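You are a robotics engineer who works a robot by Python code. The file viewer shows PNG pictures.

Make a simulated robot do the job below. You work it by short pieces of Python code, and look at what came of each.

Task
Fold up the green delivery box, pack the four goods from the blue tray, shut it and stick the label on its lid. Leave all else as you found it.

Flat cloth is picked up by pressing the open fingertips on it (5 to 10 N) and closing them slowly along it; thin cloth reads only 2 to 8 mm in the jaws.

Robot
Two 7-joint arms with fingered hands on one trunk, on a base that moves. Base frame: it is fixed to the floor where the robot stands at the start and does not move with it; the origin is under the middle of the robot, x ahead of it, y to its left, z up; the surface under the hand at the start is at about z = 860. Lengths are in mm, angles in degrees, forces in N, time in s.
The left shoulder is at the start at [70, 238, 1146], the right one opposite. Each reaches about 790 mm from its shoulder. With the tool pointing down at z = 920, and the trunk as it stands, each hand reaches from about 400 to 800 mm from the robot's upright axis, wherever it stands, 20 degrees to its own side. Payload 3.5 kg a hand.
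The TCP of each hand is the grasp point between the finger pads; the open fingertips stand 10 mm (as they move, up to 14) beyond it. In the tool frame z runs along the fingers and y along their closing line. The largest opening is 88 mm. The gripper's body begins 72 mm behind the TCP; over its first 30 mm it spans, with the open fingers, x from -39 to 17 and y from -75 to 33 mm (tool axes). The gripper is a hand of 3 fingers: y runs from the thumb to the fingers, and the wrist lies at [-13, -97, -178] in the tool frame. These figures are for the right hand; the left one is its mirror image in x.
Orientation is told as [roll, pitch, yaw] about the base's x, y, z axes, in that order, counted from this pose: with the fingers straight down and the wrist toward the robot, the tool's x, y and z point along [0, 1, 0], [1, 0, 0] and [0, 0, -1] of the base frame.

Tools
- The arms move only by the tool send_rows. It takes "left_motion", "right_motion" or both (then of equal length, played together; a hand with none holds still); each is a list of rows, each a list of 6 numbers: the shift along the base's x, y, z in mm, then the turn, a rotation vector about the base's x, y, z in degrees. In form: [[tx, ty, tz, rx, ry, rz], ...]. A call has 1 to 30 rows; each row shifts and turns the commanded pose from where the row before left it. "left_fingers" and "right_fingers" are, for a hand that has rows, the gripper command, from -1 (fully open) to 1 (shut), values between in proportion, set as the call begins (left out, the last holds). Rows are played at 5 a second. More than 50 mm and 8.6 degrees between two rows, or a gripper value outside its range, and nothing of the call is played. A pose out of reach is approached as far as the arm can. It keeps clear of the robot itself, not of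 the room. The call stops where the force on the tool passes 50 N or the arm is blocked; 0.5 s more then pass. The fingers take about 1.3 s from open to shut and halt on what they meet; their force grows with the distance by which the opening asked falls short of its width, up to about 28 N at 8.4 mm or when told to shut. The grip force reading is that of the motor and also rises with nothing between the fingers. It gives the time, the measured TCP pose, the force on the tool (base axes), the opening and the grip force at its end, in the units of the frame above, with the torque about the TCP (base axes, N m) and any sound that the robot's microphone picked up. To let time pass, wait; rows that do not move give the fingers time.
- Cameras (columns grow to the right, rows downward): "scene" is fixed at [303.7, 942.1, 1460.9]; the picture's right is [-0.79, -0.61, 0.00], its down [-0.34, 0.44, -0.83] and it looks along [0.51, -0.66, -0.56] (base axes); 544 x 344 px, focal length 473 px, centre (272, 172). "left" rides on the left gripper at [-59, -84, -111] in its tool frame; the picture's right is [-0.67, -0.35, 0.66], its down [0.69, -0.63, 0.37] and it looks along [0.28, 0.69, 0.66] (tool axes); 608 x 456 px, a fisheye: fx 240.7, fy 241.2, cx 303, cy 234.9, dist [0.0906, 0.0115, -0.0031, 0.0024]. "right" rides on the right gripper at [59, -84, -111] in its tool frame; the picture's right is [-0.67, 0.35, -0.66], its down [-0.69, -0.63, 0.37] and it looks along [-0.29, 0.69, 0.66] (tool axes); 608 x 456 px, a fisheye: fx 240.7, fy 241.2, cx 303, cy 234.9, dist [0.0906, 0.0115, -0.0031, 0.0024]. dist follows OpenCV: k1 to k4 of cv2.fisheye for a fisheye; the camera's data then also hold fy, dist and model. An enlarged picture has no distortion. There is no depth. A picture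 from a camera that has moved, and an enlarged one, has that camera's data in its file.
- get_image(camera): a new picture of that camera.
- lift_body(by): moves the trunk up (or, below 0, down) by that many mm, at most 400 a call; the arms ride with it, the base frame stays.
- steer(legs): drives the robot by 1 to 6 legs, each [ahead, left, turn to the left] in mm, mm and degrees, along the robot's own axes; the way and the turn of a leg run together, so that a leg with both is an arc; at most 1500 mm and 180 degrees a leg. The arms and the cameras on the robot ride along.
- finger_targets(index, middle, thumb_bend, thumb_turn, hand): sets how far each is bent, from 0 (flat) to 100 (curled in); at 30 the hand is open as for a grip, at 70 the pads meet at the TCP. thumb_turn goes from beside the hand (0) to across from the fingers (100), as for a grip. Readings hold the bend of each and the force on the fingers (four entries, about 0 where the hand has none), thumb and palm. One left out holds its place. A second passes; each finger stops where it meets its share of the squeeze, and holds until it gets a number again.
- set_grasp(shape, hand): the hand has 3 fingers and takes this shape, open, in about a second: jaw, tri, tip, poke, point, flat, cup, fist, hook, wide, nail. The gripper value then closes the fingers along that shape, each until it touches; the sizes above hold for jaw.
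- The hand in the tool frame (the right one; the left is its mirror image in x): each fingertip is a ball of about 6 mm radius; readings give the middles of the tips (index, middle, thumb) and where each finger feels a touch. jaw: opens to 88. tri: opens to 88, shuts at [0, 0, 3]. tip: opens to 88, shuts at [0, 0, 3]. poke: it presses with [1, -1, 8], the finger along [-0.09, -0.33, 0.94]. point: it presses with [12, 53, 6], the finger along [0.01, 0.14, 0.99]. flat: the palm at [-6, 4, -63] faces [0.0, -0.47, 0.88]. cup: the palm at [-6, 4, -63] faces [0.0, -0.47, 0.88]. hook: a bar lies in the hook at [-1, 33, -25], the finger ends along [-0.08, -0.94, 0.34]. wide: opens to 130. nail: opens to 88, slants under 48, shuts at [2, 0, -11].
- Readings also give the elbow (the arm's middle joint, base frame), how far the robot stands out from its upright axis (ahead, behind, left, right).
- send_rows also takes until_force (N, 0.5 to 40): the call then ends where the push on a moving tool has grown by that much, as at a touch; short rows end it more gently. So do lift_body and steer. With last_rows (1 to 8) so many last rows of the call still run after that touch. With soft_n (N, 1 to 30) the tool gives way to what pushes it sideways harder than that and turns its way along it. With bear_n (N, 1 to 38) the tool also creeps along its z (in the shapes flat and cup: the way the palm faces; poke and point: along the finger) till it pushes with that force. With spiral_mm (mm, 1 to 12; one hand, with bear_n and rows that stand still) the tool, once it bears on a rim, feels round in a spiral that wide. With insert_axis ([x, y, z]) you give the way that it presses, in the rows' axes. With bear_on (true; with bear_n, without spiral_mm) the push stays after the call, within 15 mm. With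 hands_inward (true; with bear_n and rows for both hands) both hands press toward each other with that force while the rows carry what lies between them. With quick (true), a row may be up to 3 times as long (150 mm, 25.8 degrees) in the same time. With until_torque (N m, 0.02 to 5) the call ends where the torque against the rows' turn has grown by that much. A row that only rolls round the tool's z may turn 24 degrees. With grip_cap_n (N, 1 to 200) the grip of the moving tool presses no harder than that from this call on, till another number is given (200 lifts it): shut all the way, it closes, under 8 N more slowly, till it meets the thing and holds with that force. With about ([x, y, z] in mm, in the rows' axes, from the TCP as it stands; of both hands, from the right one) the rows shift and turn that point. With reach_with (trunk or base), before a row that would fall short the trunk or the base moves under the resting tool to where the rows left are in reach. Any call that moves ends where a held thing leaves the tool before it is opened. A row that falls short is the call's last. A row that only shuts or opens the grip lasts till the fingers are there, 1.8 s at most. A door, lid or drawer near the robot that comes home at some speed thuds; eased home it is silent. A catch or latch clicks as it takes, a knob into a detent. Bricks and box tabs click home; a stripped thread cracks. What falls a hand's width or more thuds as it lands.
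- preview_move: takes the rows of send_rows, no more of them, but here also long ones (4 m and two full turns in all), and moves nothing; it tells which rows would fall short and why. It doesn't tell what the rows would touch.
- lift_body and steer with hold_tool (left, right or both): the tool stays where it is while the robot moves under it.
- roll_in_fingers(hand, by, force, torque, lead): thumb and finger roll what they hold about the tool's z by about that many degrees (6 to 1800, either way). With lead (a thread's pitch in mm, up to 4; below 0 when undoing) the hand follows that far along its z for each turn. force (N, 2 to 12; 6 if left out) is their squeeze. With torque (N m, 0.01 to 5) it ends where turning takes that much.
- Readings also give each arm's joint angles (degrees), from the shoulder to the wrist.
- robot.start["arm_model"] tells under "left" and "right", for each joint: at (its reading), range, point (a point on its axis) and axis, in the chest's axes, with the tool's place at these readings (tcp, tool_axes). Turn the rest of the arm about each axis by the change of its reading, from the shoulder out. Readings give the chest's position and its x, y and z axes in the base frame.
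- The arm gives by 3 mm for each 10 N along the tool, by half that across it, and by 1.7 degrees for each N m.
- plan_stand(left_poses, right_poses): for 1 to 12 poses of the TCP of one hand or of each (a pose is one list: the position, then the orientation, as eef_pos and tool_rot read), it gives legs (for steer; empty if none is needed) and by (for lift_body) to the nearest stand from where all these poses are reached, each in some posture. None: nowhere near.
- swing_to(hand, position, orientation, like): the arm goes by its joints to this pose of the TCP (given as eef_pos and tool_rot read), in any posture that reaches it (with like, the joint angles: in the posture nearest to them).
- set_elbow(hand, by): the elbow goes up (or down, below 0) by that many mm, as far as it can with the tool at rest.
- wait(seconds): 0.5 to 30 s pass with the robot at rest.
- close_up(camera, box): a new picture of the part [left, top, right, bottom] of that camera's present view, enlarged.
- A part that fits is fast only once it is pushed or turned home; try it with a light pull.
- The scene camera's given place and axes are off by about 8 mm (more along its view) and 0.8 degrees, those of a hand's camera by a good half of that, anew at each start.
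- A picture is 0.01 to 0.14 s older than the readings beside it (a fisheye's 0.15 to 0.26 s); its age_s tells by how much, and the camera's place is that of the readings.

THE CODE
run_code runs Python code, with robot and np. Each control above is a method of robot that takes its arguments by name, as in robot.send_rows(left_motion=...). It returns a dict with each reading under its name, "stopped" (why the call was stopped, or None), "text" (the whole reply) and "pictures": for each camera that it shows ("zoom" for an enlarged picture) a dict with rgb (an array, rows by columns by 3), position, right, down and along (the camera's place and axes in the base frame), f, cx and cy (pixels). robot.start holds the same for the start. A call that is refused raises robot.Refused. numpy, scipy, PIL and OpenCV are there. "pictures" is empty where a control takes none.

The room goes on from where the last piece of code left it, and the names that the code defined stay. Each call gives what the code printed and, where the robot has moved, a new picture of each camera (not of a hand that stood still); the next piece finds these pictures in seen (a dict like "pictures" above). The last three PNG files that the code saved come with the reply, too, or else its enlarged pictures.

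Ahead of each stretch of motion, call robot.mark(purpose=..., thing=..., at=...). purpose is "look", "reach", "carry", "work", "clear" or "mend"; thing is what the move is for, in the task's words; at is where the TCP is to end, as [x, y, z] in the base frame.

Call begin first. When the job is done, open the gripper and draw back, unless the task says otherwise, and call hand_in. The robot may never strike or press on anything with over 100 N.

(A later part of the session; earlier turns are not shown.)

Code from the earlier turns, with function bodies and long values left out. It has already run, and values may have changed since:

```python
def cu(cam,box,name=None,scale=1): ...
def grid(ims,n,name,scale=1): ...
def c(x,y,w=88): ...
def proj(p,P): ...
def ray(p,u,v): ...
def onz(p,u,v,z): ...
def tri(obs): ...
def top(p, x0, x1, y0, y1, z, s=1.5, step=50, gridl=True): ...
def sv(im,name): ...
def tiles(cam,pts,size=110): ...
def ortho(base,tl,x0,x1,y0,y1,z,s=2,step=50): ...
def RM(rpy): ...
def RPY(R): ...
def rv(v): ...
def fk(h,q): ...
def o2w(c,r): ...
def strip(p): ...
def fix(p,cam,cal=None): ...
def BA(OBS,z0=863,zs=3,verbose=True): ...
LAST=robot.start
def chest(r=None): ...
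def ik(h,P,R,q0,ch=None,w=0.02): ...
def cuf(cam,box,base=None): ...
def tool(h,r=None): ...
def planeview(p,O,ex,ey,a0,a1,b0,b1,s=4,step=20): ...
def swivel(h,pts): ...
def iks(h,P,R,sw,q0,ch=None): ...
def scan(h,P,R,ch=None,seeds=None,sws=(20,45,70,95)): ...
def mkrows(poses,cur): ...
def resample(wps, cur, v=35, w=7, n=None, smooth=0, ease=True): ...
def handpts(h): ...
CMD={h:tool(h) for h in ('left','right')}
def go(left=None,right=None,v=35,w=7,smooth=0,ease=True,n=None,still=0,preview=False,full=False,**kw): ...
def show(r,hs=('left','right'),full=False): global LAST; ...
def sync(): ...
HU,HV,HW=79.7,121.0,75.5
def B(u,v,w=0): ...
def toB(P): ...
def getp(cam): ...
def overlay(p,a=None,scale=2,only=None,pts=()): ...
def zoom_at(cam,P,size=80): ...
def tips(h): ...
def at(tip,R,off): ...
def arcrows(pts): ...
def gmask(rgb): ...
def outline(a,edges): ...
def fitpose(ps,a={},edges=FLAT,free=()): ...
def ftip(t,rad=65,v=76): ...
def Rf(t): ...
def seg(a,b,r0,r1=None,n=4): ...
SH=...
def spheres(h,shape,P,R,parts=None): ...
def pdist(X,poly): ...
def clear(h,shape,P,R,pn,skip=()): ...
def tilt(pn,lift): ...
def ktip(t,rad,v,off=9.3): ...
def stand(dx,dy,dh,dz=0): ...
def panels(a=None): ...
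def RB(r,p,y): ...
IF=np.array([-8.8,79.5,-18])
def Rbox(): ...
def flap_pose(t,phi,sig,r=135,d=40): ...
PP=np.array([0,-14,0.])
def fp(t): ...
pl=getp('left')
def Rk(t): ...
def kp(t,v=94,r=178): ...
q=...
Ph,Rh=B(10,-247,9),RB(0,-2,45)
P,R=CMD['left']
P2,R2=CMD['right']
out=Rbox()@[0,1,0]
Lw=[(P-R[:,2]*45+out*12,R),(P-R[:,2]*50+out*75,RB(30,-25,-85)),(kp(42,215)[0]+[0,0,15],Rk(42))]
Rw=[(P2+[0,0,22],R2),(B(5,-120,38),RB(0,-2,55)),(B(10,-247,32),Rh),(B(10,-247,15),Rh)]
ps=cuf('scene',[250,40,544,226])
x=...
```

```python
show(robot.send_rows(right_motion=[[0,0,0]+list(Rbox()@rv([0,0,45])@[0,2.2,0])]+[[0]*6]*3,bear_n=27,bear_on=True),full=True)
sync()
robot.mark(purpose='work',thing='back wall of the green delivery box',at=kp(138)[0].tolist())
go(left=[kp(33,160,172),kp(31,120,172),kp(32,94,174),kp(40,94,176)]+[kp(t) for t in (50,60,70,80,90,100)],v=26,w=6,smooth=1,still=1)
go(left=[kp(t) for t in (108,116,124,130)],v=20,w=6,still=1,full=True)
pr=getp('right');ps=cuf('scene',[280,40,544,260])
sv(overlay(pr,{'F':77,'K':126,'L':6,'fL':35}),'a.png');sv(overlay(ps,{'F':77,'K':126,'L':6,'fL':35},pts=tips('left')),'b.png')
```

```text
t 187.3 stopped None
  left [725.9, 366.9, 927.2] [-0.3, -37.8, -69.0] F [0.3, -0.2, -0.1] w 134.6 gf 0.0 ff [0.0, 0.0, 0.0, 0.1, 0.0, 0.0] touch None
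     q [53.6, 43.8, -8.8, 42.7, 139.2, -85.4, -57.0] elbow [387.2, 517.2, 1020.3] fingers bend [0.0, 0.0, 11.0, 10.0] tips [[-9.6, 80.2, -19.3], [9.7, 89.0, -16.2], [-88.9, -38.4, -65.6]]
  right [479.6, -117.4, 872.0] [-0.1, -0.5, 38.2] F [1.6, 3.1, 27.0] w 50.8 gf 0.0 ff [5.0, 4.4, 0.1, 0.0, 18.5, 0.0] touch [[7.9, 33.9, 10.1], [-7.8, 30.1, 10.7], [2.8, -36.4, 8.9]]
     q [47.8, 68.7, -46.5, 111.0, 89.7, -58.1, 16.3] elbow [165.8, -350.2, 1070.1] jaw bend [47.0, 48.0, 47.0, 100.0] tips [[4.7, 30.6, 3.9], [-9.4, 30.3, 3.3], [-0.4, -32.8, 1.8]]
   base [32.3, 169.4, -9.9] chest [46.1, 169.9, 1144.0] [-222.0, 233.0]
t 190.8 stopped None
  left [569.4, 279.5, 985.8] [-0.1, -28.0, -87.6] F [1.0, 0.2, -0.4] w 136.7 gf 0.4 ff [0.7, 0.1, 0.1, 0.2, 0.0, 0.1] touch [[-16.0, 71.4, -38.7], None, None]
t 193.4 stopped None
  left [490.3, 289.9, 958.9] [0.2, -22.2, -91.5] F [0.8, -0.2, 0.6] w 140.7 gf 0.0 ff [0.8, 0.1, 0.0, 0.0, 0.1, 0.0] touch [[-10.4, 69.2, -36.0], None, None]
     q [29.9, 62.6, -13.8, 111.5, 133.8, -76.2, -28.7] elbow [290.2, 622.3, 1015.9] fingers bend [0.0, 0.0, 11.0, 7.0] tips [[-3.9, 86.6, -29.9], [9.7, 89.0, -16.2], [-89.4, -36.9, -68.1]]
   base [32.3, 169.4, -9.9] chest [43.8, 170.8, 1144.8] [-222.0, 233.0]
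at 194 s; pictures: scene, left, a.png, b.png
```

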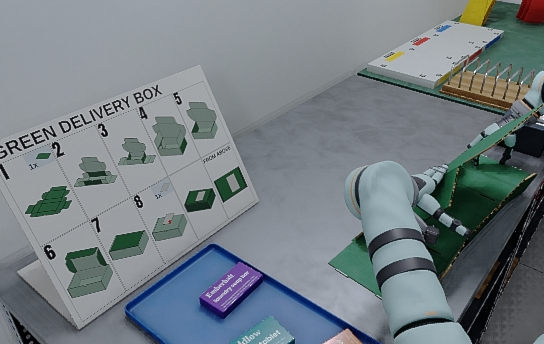

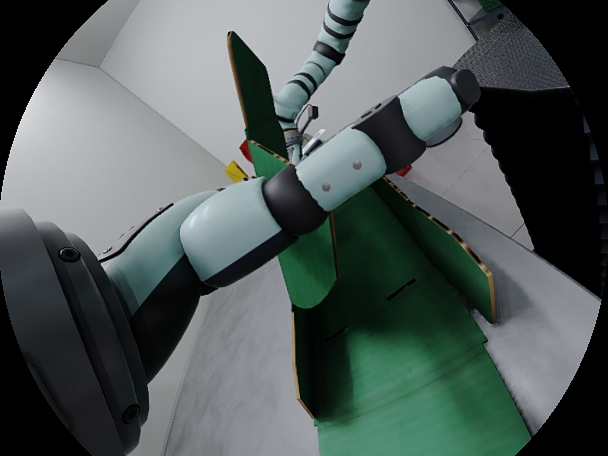

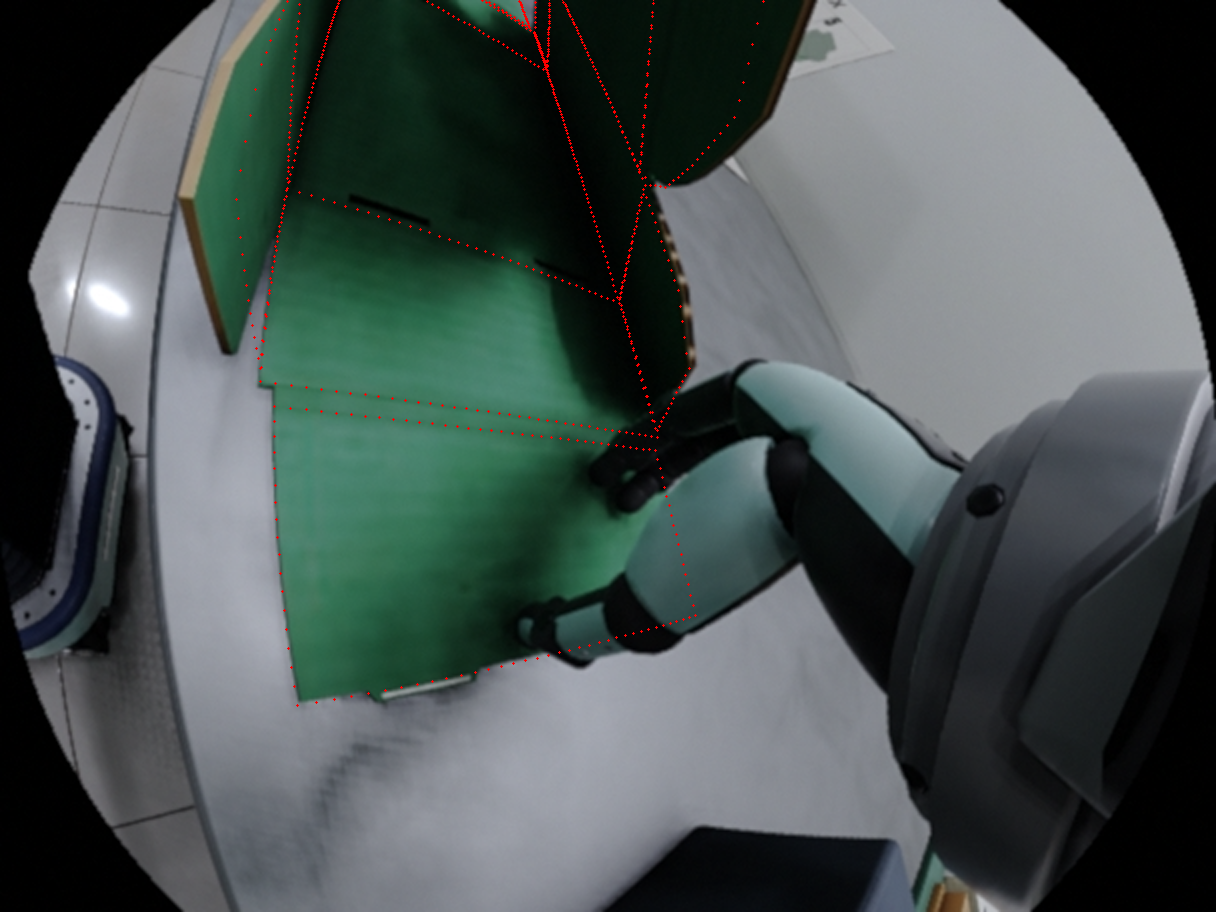

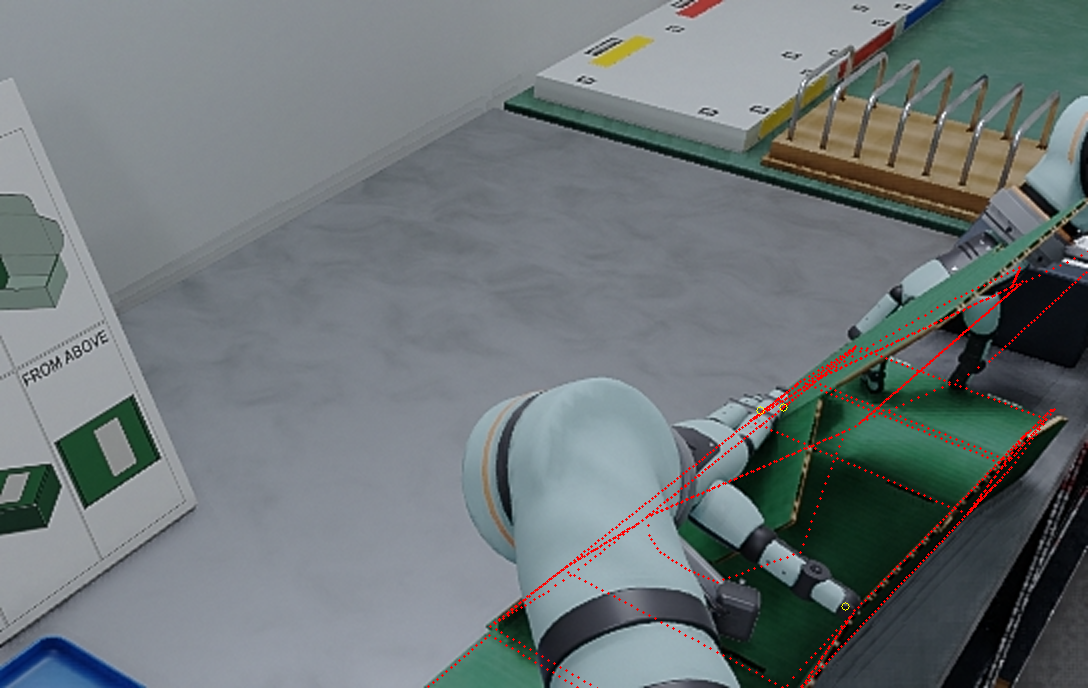

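```python
go(left=[kp(t) for t in (135,140,145)],v=8,ease=False,until_force=3)
sv(overlay(getp('right'),{'F':77,'K':140,'L':2,'fL':35}),'a.png')
robot.mark(purpose='clear',thing='back wall of the green delivery box',at=kp(62,215)[0].tolist())
go(left=[kp(t) for t in (135,122,108,94,82,70)]+[kp(63,110),kp(62,160),kp(66,215)],v=30,w=7,smooth=1,still=1,full=True)
ps=cuf('scene',[250,30,544,236]);x=fitpose([ps,getp('right')],a={'K':70},edges=[('eKL',[1,2,3]),('iR',[1,2,3]),('iL',[1,2,3]),('fR',[1,2,3,4,5]),('T',[1,2,3,4,5])],free=('K',))
sv(overlay(ps,{'F':77,'K':x[3],'fL':35},pts=tips('left')),'b.png');sv(overlay(getp('right'),{'F':77,'K':x[3],'fL':35,'eFR':-12}),'c.png')
```

```text
t 195.8 stopped None
  left [458.8, 297.6, 928.0] [0.0, -20.4, -92.4] F [0.0, 0.2, 0.3] w 138.1 gf 0.3 ff [0.9, 0.1, 0.0, 0.0, 0.0, 0.0] touch [[-12.4, 73.1, -31.3], None, None]
t 199.2 stopped None
  left [675.0, 376.0, 960.6] [-0.1, -34.2, -78.5] F [0.6, 0.2, -0.5] w 135.4 gf 0.0 ff [0.0, 0.0, 0.1, 0.1, 0.1, 0.0] touch None
     q [49.0, 51.0, -10.6, 57.0, 145.8, -93.6, -47.2] elbow [369.2, 553.4, 1026.4] fingers bend [0.0, 0.0, 11.0, 7.0] tips [[-9.9, 80.5, -20.2], [8.6, 89.0, -15.4], [-89.4, -36.9, -68.1]]
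   base [32.4, 169.4, -9.9] chest [46.2, 169.9, 1143.7] [-222.0, 233.0]
pose [496.01, 127.86, -6.58, 62.91] inliers 157 of 221
at 199 s; pictures: scene, left, a.png, b.png, c.png
```

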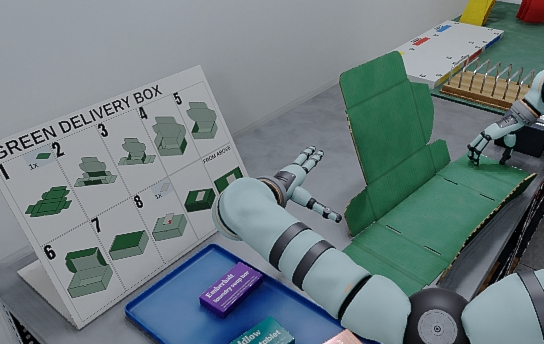

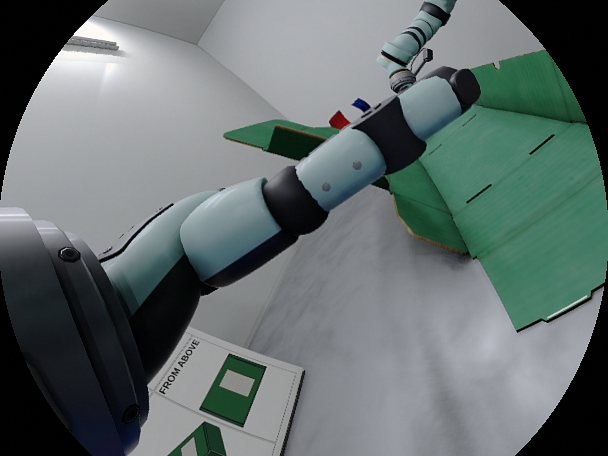

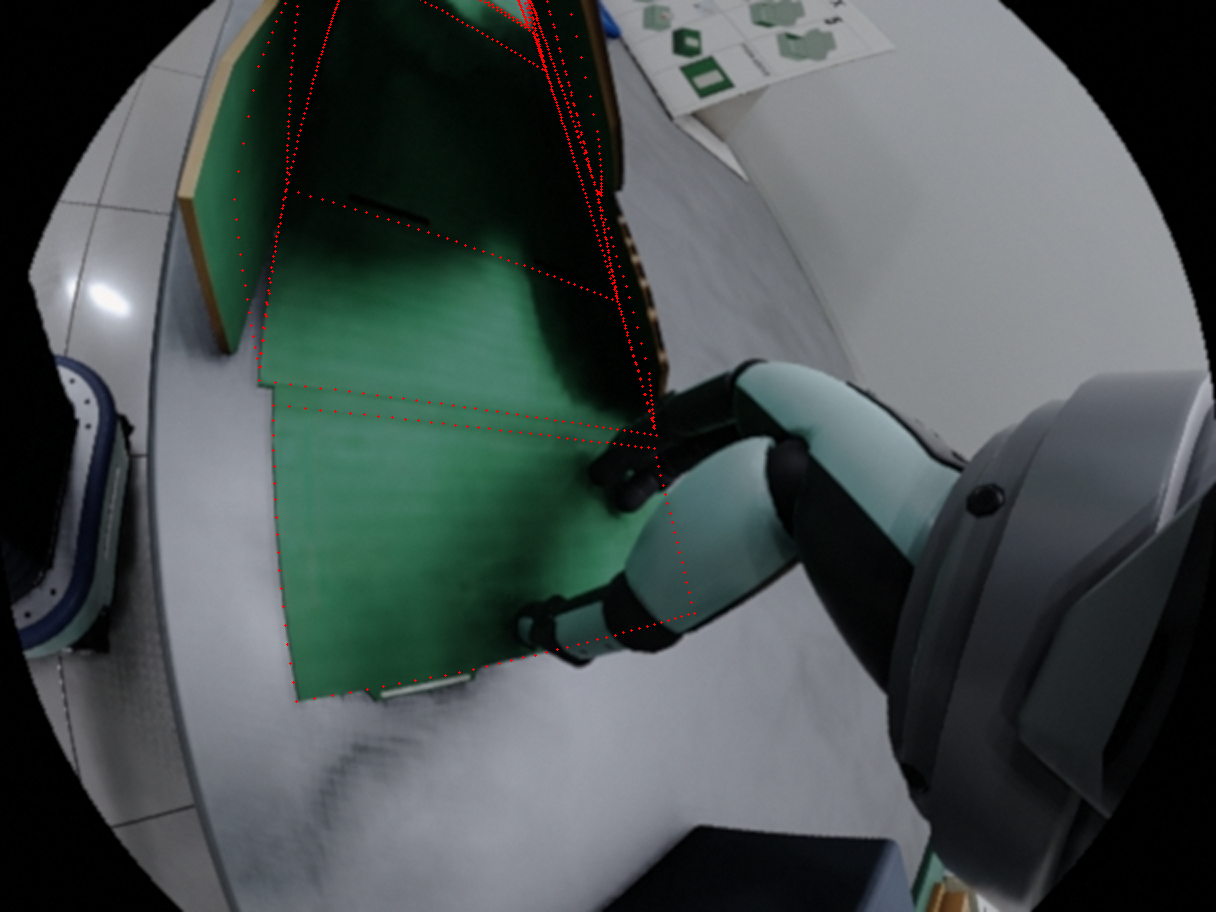

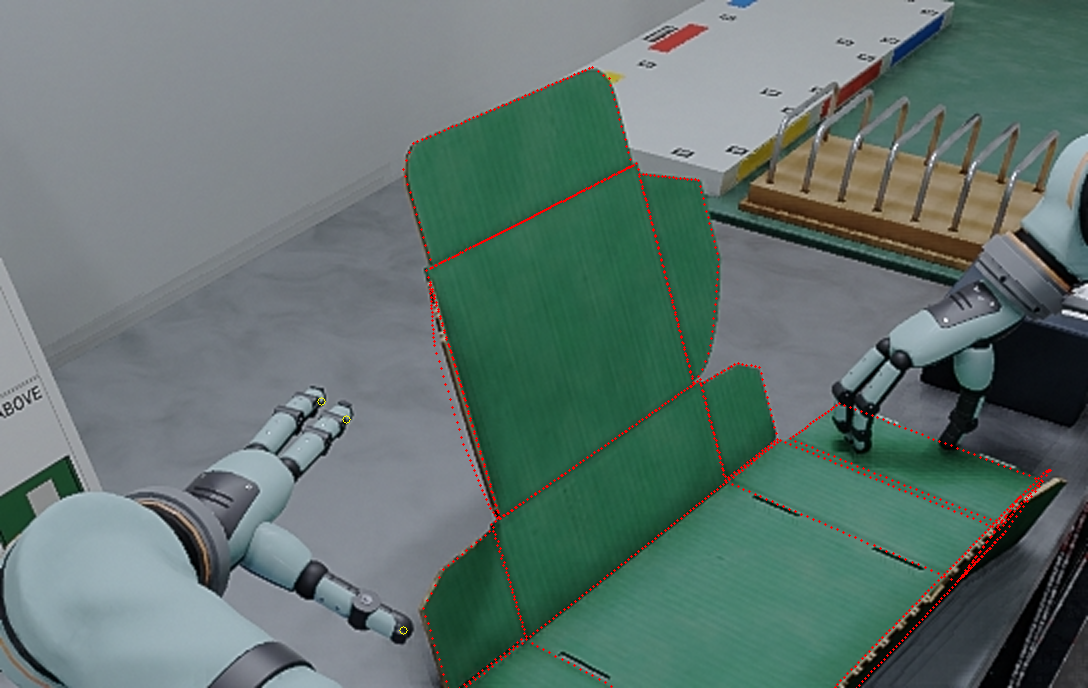

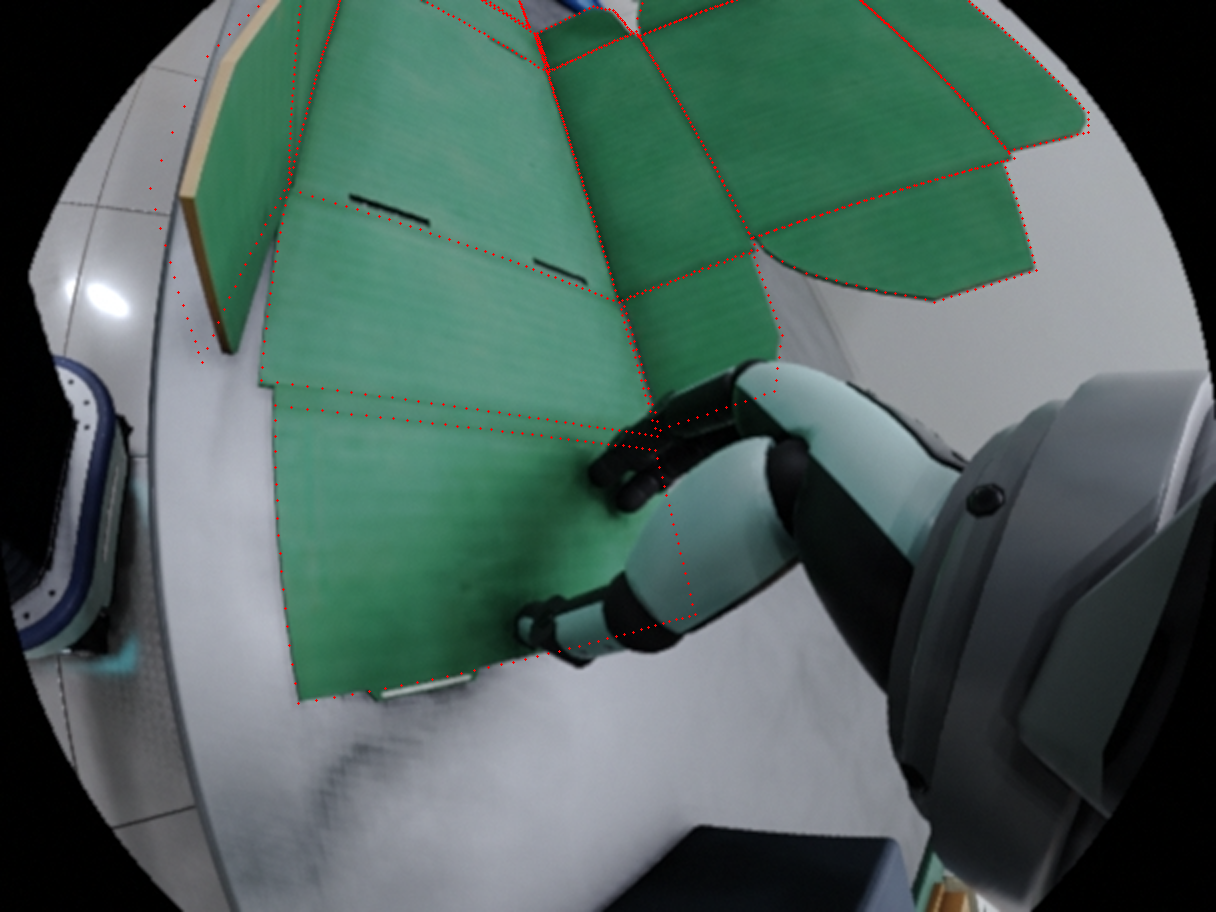

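```python
def Fe(e): return np.interp(e,[-10,0,20,50,90,140],[0,0,1.3,1.0,.8,.8])
def earpt(wall,s,e,a=36,b=52,off=9.5,ang=None):
    K0,k={'K':(63,2.4),'F':(77,3.3)}[wall]
    K=ang if ang is not None else K0+Fe(e)*a*np.cos(np.radians(e))/k
    sg=1 if wall=='K' else -1;Kr,er=np.radians([K,e])
    along=np.array([sg*np.cos(Kr),0,np.sin(Kr)]);nin=np.array([-sg*np.sin(Kr),0,np.cos(Kr)]);lat=np.array([0,s,0.])
    d=lat*np.cos(er)+nin*np.sin(er);n=nin*np.cos(er)-lat*np.sin(er)
    return B(*(np.array([sg*HU,s*120,0])+a*along+b*d-off*n)),K
def mirror(h,v): return np.array(v,float)*([-1,1,1] if h=='left' else [1,1,1])
def back_ear_pose(h,e,**k):
    s=1 if h=='left' else -1
    P,K=earpt('K',s,e,**k);R=RB(-s*np.interp(e,[0,60,135],[8,3,0]),np.interp(e,[0,90,135],[6,0,-8]),-s*np.interp(e,[0,60,135],[12,18,25]))
    w=np.interp(e,[0,35],[.6,0]);off=mirror(h,[5-14*w,49,2])
    return at(P,R,off),K
def front_ear_pose(h,e,**k):
    s=1 if h=='left' else -1
    P,K=earpt('F',s,e,a=40,**k);R=RB(0,np.interp(e,[0,135],[-12,-6]),-s*np.interp(e,[0,90,135],[30,45,48]))
    return at(P,R,[0,-36,2.5]),K
SH['jaw60']=dict(mid=seg((-12,25,-66),(-10,47,-32),8)+seg((-10,47,-32),(-9,35,2.8),7.5,6.5),idx=seg((8,22,-66),(6,46,-31),8)+seg((6,46,-31),(5,35,2),7.5,6.5),th=seg((0,-27,-72),(0,-32,-43),11)+seg((0,-32,-43),(0,-36,2.5),8,6.3))
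q=np.array(LAST['left_joint angles'])
for e in (-14,0,20,45,70,90,115,135):
    (P,R),K=back_ear_pose('left',e);q,er,pts=iks('left',P,R,60,q)
    print(e,round(K),round(er),np.round(q),clear('left','jaw',P,R,panels({'F':77,'K':K,'fL':38,'eKL':max(e,0),'eFL':-6})))
for e in (-22,0,20,45,70,90,115,135):
    (P,R),K=front_ear_pose('left',e);q,er,pts=iks('left',P,R,60,q)
    print(e,round(K),round(er),np.round(q),clear('left','jaw60',P,R,panels({'F':K,'K':63,'fL':38,'eKL':70,'eFL':max(e,-6)})))
```

```text
-14 63 0 [ 43.  51. -27. 108.  80. -95.  67.] {'mid': ('eKL', 4), 'idx': ('eKL', -2), 'th': ('sL', 26), 'body': ('fL', 18)}
0 63 0 [ 41.  52. -25. 111.  81. -96.  69.] {'mid': ('eKL', -2), 'idx': ('eKL', -8), 'th': ('sL', 32), 'body': ('fL', 23)}
20 81 0 [ 37.  54. -22. 118.  81. -99.  70.] {'mid': ('eKL', 8), 'idx': ('eKL', -1), 'th': ('sL', 38), 'body': ('fL', 20)}
45 74 0 [  35.   55.  -21.  123.   80. -100.   69.] {'mid': ('eKL', 13), 'idx': ('eKL', -2), 'th': ('sL', 41), 'body': ('eKL', 31)}
70 68 0 [  36.   54.  -23.  126.   79. -101.   71.] {'mid': ('eKL', 13), 'idx': ('eKL', -2), 'th': ('sL', 46), 'body': ('eKL', 31)}
90 63 0 [  38.   53.  -25.  127.   77. -101.   71.] {'mid': ('eKL', 14), 'idx': ('eKL', 0), 'th': ('eFL', 47), 'body': ('eKL', 34)}
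115 58 0 [ 39.  52. -29. 127.  70. -96.  70.] {'mid': ('eKL', 10), 'idx': ('eKL', 2), 'th': ('sL', 43), 'body': ('eKL', 45)}
135 55 0 [ 40.  50. -32. 126.  63. -91.  67.] {'mid': ('eKL', 6), 'idx': ('eKL', 2), 'th': ('sL', 34), 'body': ('eKL', 55)}
-22 77 14 [  10.   29.   -5.  144.   68. -105.   43.] {'mid': ('eFL', 32), 'idx': ('F', 24), 'th': ('eFL', 11), 'body': ('F', 33)}
0 77 2 [ 13.  46. -11. 144.  64. -92.  51.] {'mid': ('sL', 43), 'idx': ('eFL', 42), 'th': ('eFL', -3), 'body': ('eFL', 41)}
20 92 0 [ 21.  56. -18. 138.  66. -82.  51.] {'mid': ('eKL', 22), 'idx': ('eKL', 33), 'th': ('eFL', 2), 'body': ('eFL', 42)}
45 86 0 [ 26.  55. -20. 134.  70. -81.  47.] {'mid': ('eKL', 17), 'idx': ('eKL', 30), 'th': ('eFL', 2), 'body': ('eFL', 43)}
70 81 0 [ 32.  54. -24. 130.  74. -82.  44.] {'mid': ('eKL', 32), 'idx': ('eKL', 45), 'th': ('eFL', 1), 'body': ('eFL', 44)}
90 77 0 [ 36.  53. -27. 129.  76. -83.  43.] {'mid': ('eFL', 40), 'idx': ('eFL', 42), 'th': ('eFL', 2), 'body': ('eFL', 46)}
115 73 0 [ 41.  51. -31. 128.  76. -85.  47.] {'mid': ('eFL', 38), 'idx': ('eFL', 38), 'th': ('eFL', 2), 'body': ('eFL', 47)}
135 70 0 [ 43.  49. -34. 129.  75. -87.  50.] {'mid': ('eFL', 41), 'idx': ('eFL', 39), 'th': ('eFL', 2), 'body': ('eFL', 50)}
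at 199 s; pictures: none, as the robot has not moved
```

```python
def front_ear_pose(h,e,yaws=(58,52,48),**k):
    s=1 if h=='left' else -1
    P,K=earpt('F',s,e,a=40,**k);R=RB(0,np.interp(e,[0,135],[-4,-6]),-s*np.interp(e,[0,90,135],yaws))
    return at(P,R,[0,-36,2.5]),K
for e in (-22,0,20,45,70,90,135):
    (P,R),K=front_ear_pose('left',e);q,er,pts=iks('left',P,R,60,q)
    print(e,round(K),round(er),np.round(q),clear('left','jaw60',P,R,panels({'F':K,'K':63,'fL':38,'eKL':70,'eFL':max(e,-6)})))
P0,R0e=back_ear_pose('left',-26)[0];out=Rbox()@[0,1,0]
robot.mark(purpose='reach',thing='left back ear of the green delivery box',at=P0.tolist())
show(robot.set_grasp(shape='jaw',hand='left'),('left',));sync()
go(left=[(P0+out*62+[0,0,22],RB(-8,2,-30)),(P0+out*38,R0e),(P0,R0e)],v=25,w=8,smooth=1)
robot.mark(purpose='work',thing='left back ear of the green delivery box',at=back_ear_pose('left',132)[0][0].tolist())
go(left=[back_ear_pose('left',e)[0] for e in (-10,5,20,35,50,65,80,95)],v=14,w=4,still=1)
sv(overlay(getp('right'),{'F':77,'K':63,'fL':38,'eKL':95}),'a.png');sv(overlay(getp('left'),{'F':77,'K':63,'fL':38,'eKL':95}),'b.png')
```

```text
-22 77 0 [ 21.  56. -17. 139.  87. -85.  29.] {'mid': ('F', 9), 'idx': ('F', -3), 'th': ('eFL', 7), 'body': ('F', 20)}
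0 77 0 [ 23.  56. -16. 136.  89. -85.  26.] {'mid': ('F', 28), 'idx': ('F', 16), 'th': ('eFL', -6), 'body': ('F', 31)}
20 92 0 [ 27.  56. -18. 130.  90. -84.  25.] {'mid': ('base', 37), 'idx': ('F', 34), 'th': ('eFL', 1), 'body': ('F', 37)}
45 86 0 [ 31.  55. -20. 127.  88. -83.  27.] {'mid': ('eKL', 36), 'idx': ('base', 40), 'th': ('eFL', -1), 'body': ('eFL', 43)}
70 81 0 [ 35.  54. -24. 126.  86. -83.  31.] {'mid': ('base', 45), 'idx': ('base', 46), 'th': ('eFL', 0), 'body': ('eFL', 44)}
90 77 0 [ 38.  52. -27. 126.  83. -84.  35.] {'mid': ('eFL', 41), 'idx': ('eFL', 44), 'th': ('eFL', 1), 'body': ('eFL', 46)}
135 70 0 [ 43.  49. -34. 129.  75. -87.  50.] {'mid': ('eFL', 41), 'idx': ('eFL', 39), 'th': ('eFL', 2), 'body': ('eFL', 50)}
t 200.1 stopped None
  left [674.9, 375.9, 960.5] [-0.3, -34.1, -78.5] F [0.6, -0.5, -0.4] w 80.7 gf 0.0 ff [0.0, 0.1, 0.1, 0.0, 0.0, 0.0] touch None
t 203.1 stopped None
  left [591.4, 289.8, 888.6] [-7.8, 6.1, -18.7] F [1.4, 0.0, 0.6] w 79.5 gf 0.0 ff [0.4, 0.0, 0.0, 0.1, 0.0, 0.0] touch None
t 205.8 stopped None
  left [520.4, 278.0, 921.2] [-1.8, -0.6, -27.5] F [1.7, 0.8, -1.0] w 81.0 gf 0.1 ff [1.5, 0.0, 0.1, 0.0, 0.0, 0.0] touch [[-9.6, 48.8, 3.6], None, None]
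at 207 s; pictures: scene, left, a.png, b.png
```

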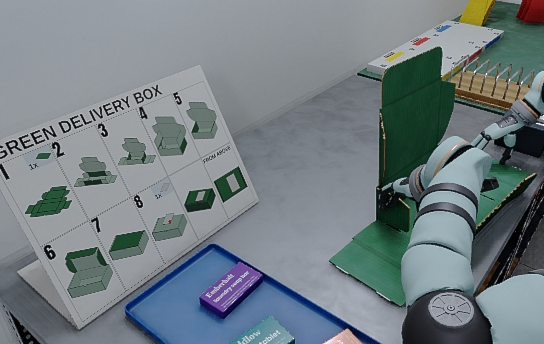

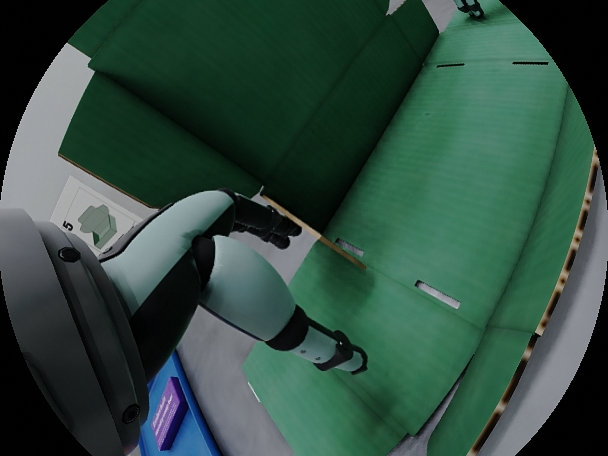

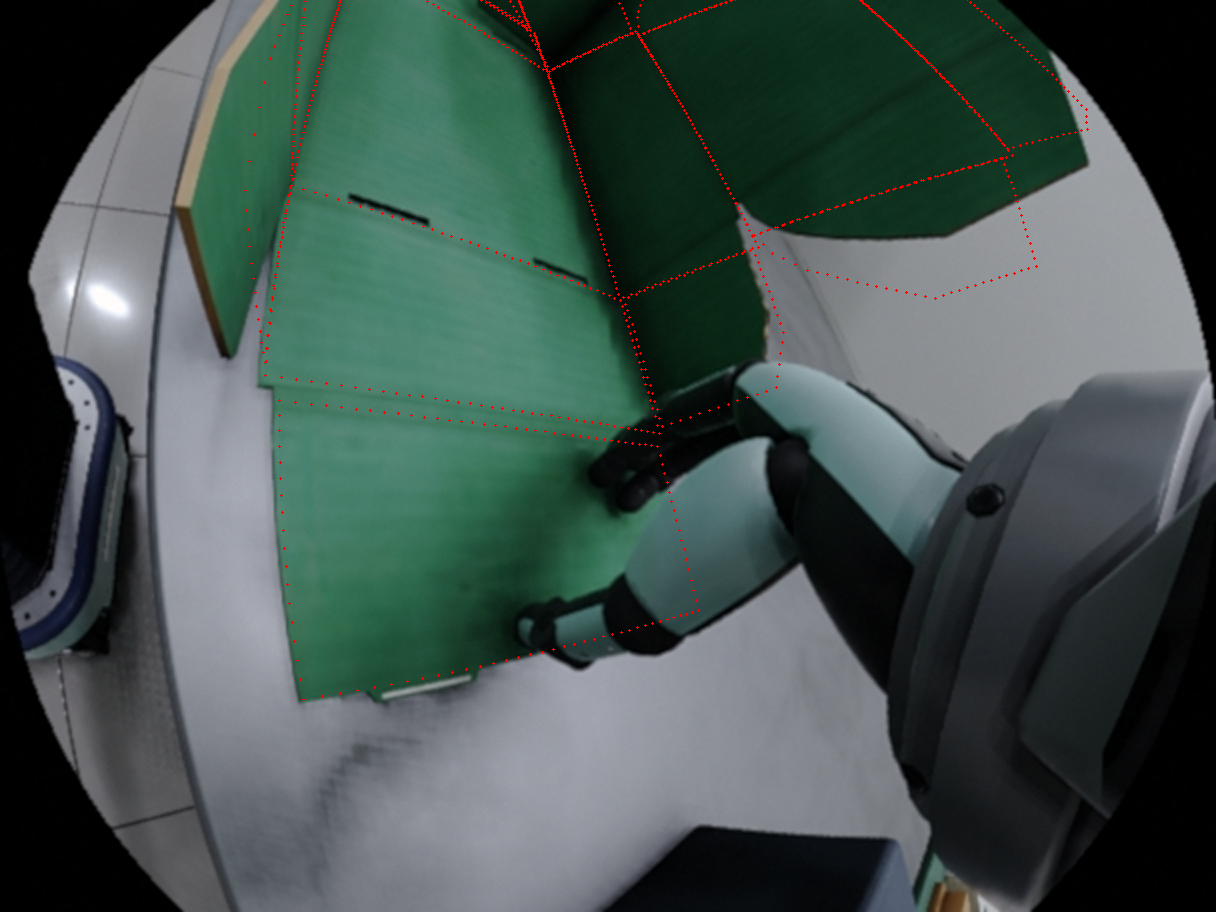

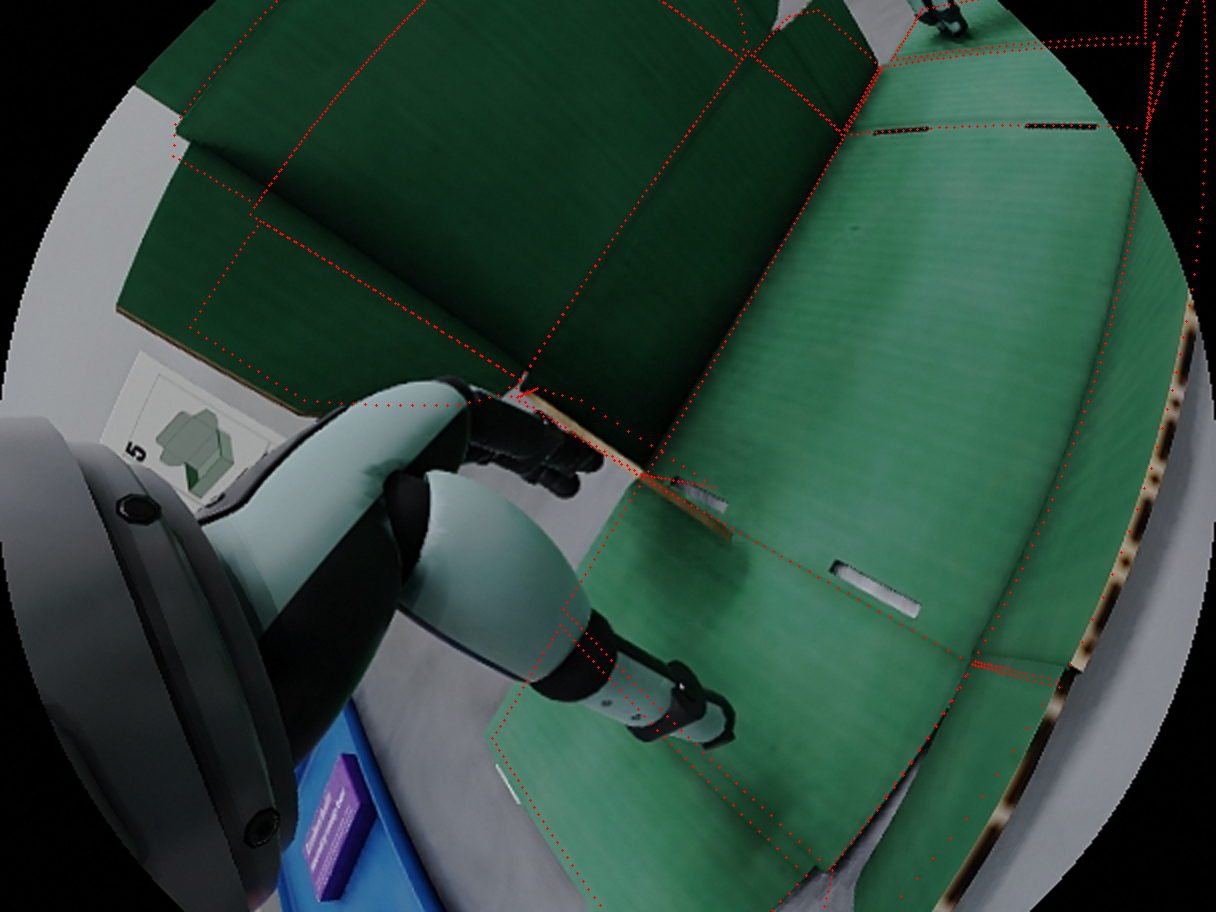

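```python
go(left=[back_ear_pose('left',e,ang=a)[0] for e,a in ((108,70),(120,66),(131,62),(141,59))],v=9,w=4,ease=False,until_force=4)
sv(overlay(getp('left'),{'F':77,'K':60,'fL':38,'eKL':138}),'a.png')
robot.mark(purpose='reach',thing='left front ear of the green delivery box',at=front_ear_pose('left',-26)[0][0].tolist())
def fe(h,e,**k): return front_ear_pose(h,e,yaws=(48,50,48),**k)[0]
Pf,Rf_=fe('left',-28);Pb,Rb_=back_ear_pose('left',62,ang=66)[0]
go(left=[back_ear_pose('left',e,ang=66)[0] for e in (120,95,75)]+[(Pb+out*8+[0,0,12],Rb_),(B(-20,175,100),RB(0,-2,-35)),(Pf+[0,0,62],Rf_)],v=26,w=7,smooth=1,left_fingers=-0.36,still=1,full=True)
sv(overlay(getp('left'),{'F':77,'K':63,'fL':38,'eKL':72,'eFL':-6},pts=tips('left')),'b.png');print([toB(t) for t in tips('left')],toB(Pf))
print(clear('left','jaw60',Pf,Rf_,panels({'F':77,'K':63,'fL':38,'eKL':70,'eFL':-6})))
```

```text
t 208.9 stopped None
  left [531.7, 238.7, 911.6] [0.4, -7.9, -31.8] F [0.1, 0.3, -0.8] w 82.0 gf 0.0 ff [0.7, 0.1, 0.1, 0.0, 0.1, 0.0] touch [[-8.2, 57.7, 4.4], None, None]
t 212.3 stopped None
  left [421.2, 276.0, 962.0] [-0.1, -3.5, -54.7] F [-0.3, 0.0, -0.7] w 60.9 gf 0.0 ff [0.0, 0.0, 0.1, 0.0, 0.0, 0.0] touch None
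     q [26.0, 32.8, -0.2, 143.7, 105.0, -131.9, 56.1] elbow [279.2, 522.8, 908.1] jaw bend [42.0, 43.0, 42.0, 99.0] tips [[-5.7, 36.2, 2.3], [8.4, 35.3, 3.1], [0.3, -37.8, 2.3]]
   base [32.4, 169.4, -9.9] chest [45.2, 170.0, 1145.6] [-222.0, 233.0]
[array([-71.3, 107.8,  98.6]), array([-61.4, 117.8,  97.7]), array([-116.2,  166.8,   94.1])] [-96.7 134.9  36.6]
{'mid': ('F', 13), 'idx': ('F', 3), 'th': ('eFL', 10), 'body': ('F', 20)}
at 212 s; pictures: scene, left, a.png, b.png
```

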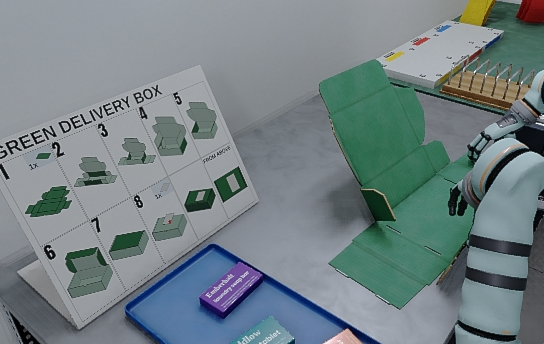

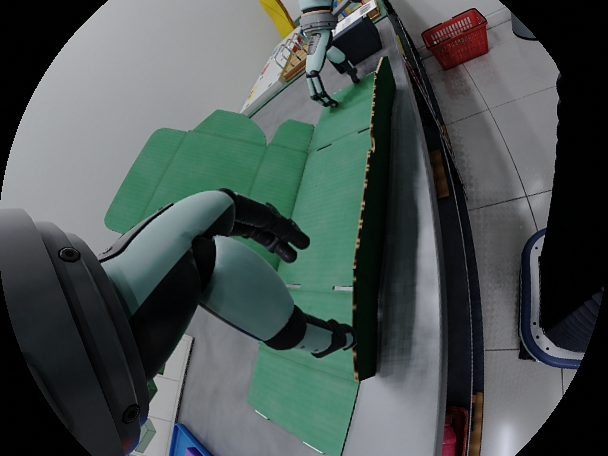

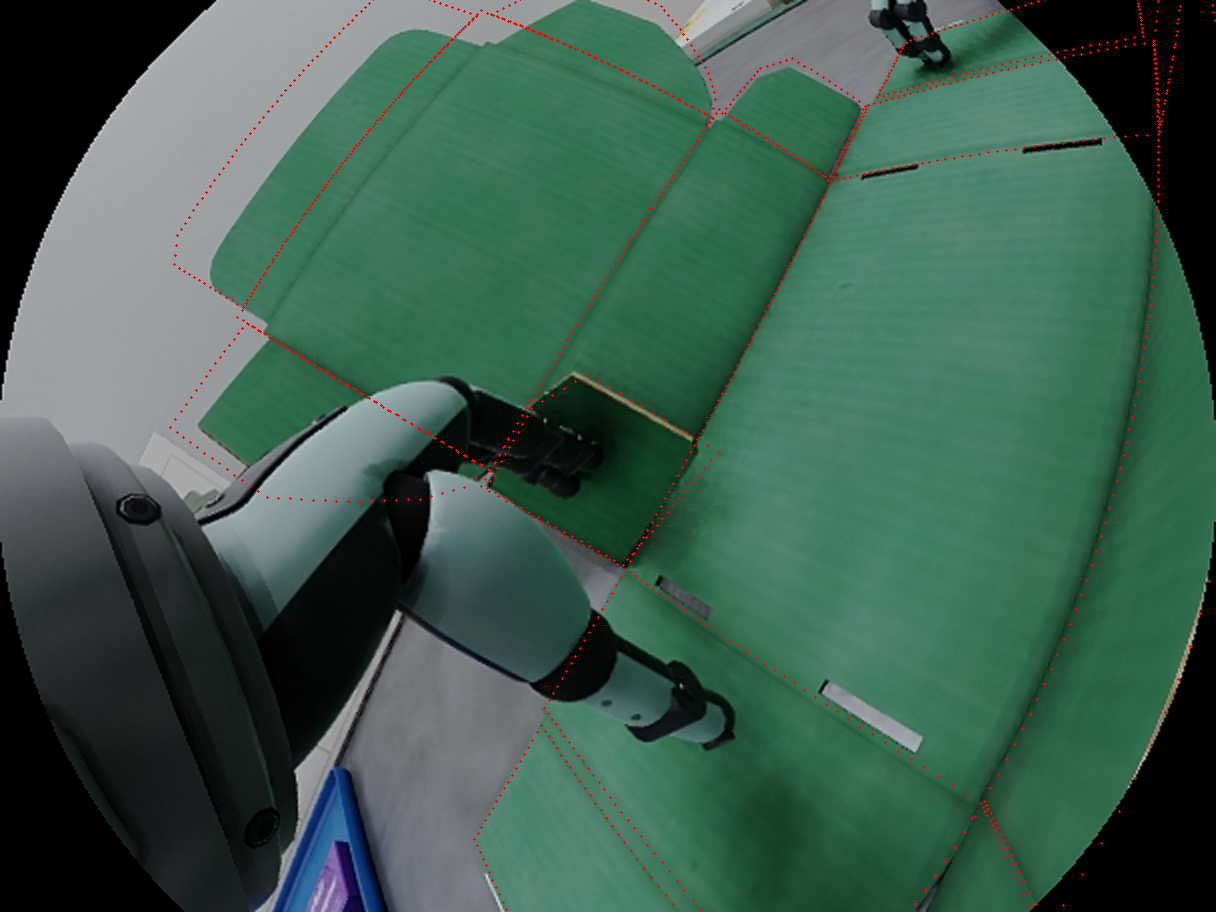

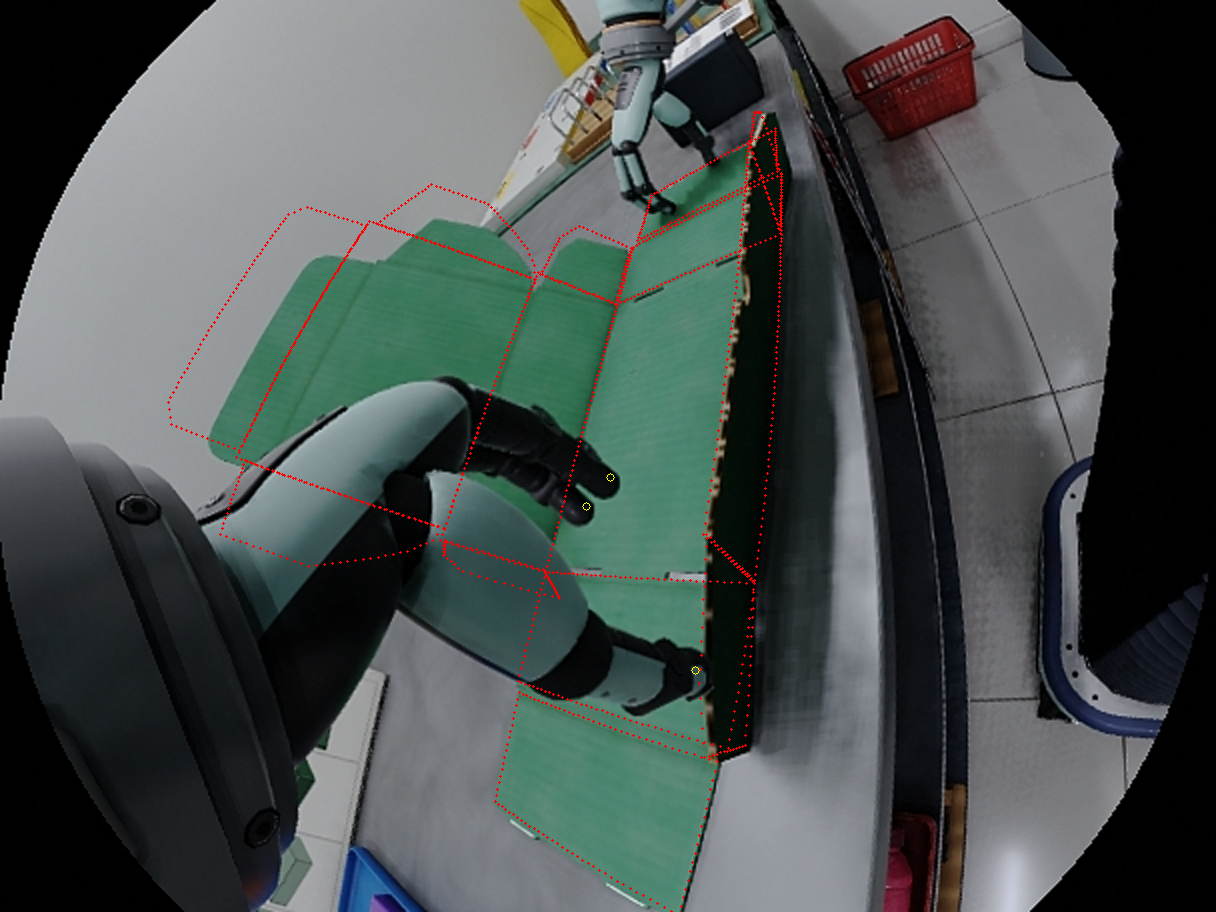

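```python
ps=cuf('scene',[280,40,500,300])
x=fitpose([ps,getp('left')],a={'K':52,'eKL':70},edges=[('iR',[1,2,3]),('iL',[1,2,3]),('fR',[1,2,3,4,5]),('T',[1,2,3,4,5]),('eKR',[1,2,3])],free=('K',))
sv(overlay(ps,{'F':77,'K':x[3],'fL':38,'eKL':70,'eFL':-6}),'a.png')
show(robot.set_elbow(hand='left',by=110),('left',),True);sync()
robot.mark(purpose='work',thing='left front ear of the green delivery box',at=fe('left',135)[0].tolist())
go(left=[(Pf+[1,0,25],Rf_),fe('left',-24)]+[fe('left',e) for e in (-8,8,22,36,50,65,80,95)],v=15,w=4,smooth=1,still=1,full=True)
sv(overlay(getp('left'),{'F':80,'K':x[3],'fL':38,'eKL':70,'eFL':90}),'b.png')
```

```text
pose [494.84, 129.64, -6.68, 51.06] inliers 210 of 297
t 212.8 stopped None
  left [421.4, 275.8, 962.0] [-0.1, -3.6, -54.7] F [-0.3, -1.1, 0.7] w 60.9 gf 0.0 ff [0.1, 0.0, 0.1, 0.1, 0.1, 0.0] touch None
     q [26.1, 32.9, -0.3, 143.7, 105.0, -131.9, 56.2] elbow [279.1, 522.1, 907.2] jaw bend [42.0, 43.0, 42.0, 99.0] tips [[-5.7, 36.2, 2.3], [8.4, 35.3, 3.1], [0.3, -37.8, 2.3]]
   ['left hand out of reach, approached as far as the arm can: row 1']
   base [32.4, 169.4, -9.9] chest [45.2, 169.9, 1145.6] [-222.0, 233.0]
t 213.3 stopped None
  left [421.4, 275.9, 962.0] [-0.1, -3.6, -54.7] F [0.4, -0.4, 0.3] w 60.9 gf 0.0 ff [0.1, 0.1, 0.0, 0.1, 0.1, 0.1] touch None
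     q [26.1, 32.9, -0.3, 143.7, 105.0, -131.9, 56.2] elbow [279.1, 522.1, 907.2] jaw bend [42.0, 43.0, 42.0, 99.0] tips [[-5.7, 36.2, 2.3], [8.4, 35.3, 3.1], [0.3, -37.8, 2.3]]
   ['left hand out of reach, approached as far as the arm can: row 1 (row 1: joint 4 at its end (1 is at the shoulder); short by 8.0 mm and 0.0 degrees)']
   base [32.3, 169.4, -9.9] chest [45.2, 169.9, 1145.6] [-222.0, 233.0]
at 213 s; pictures: scene, a.png, b.png
```

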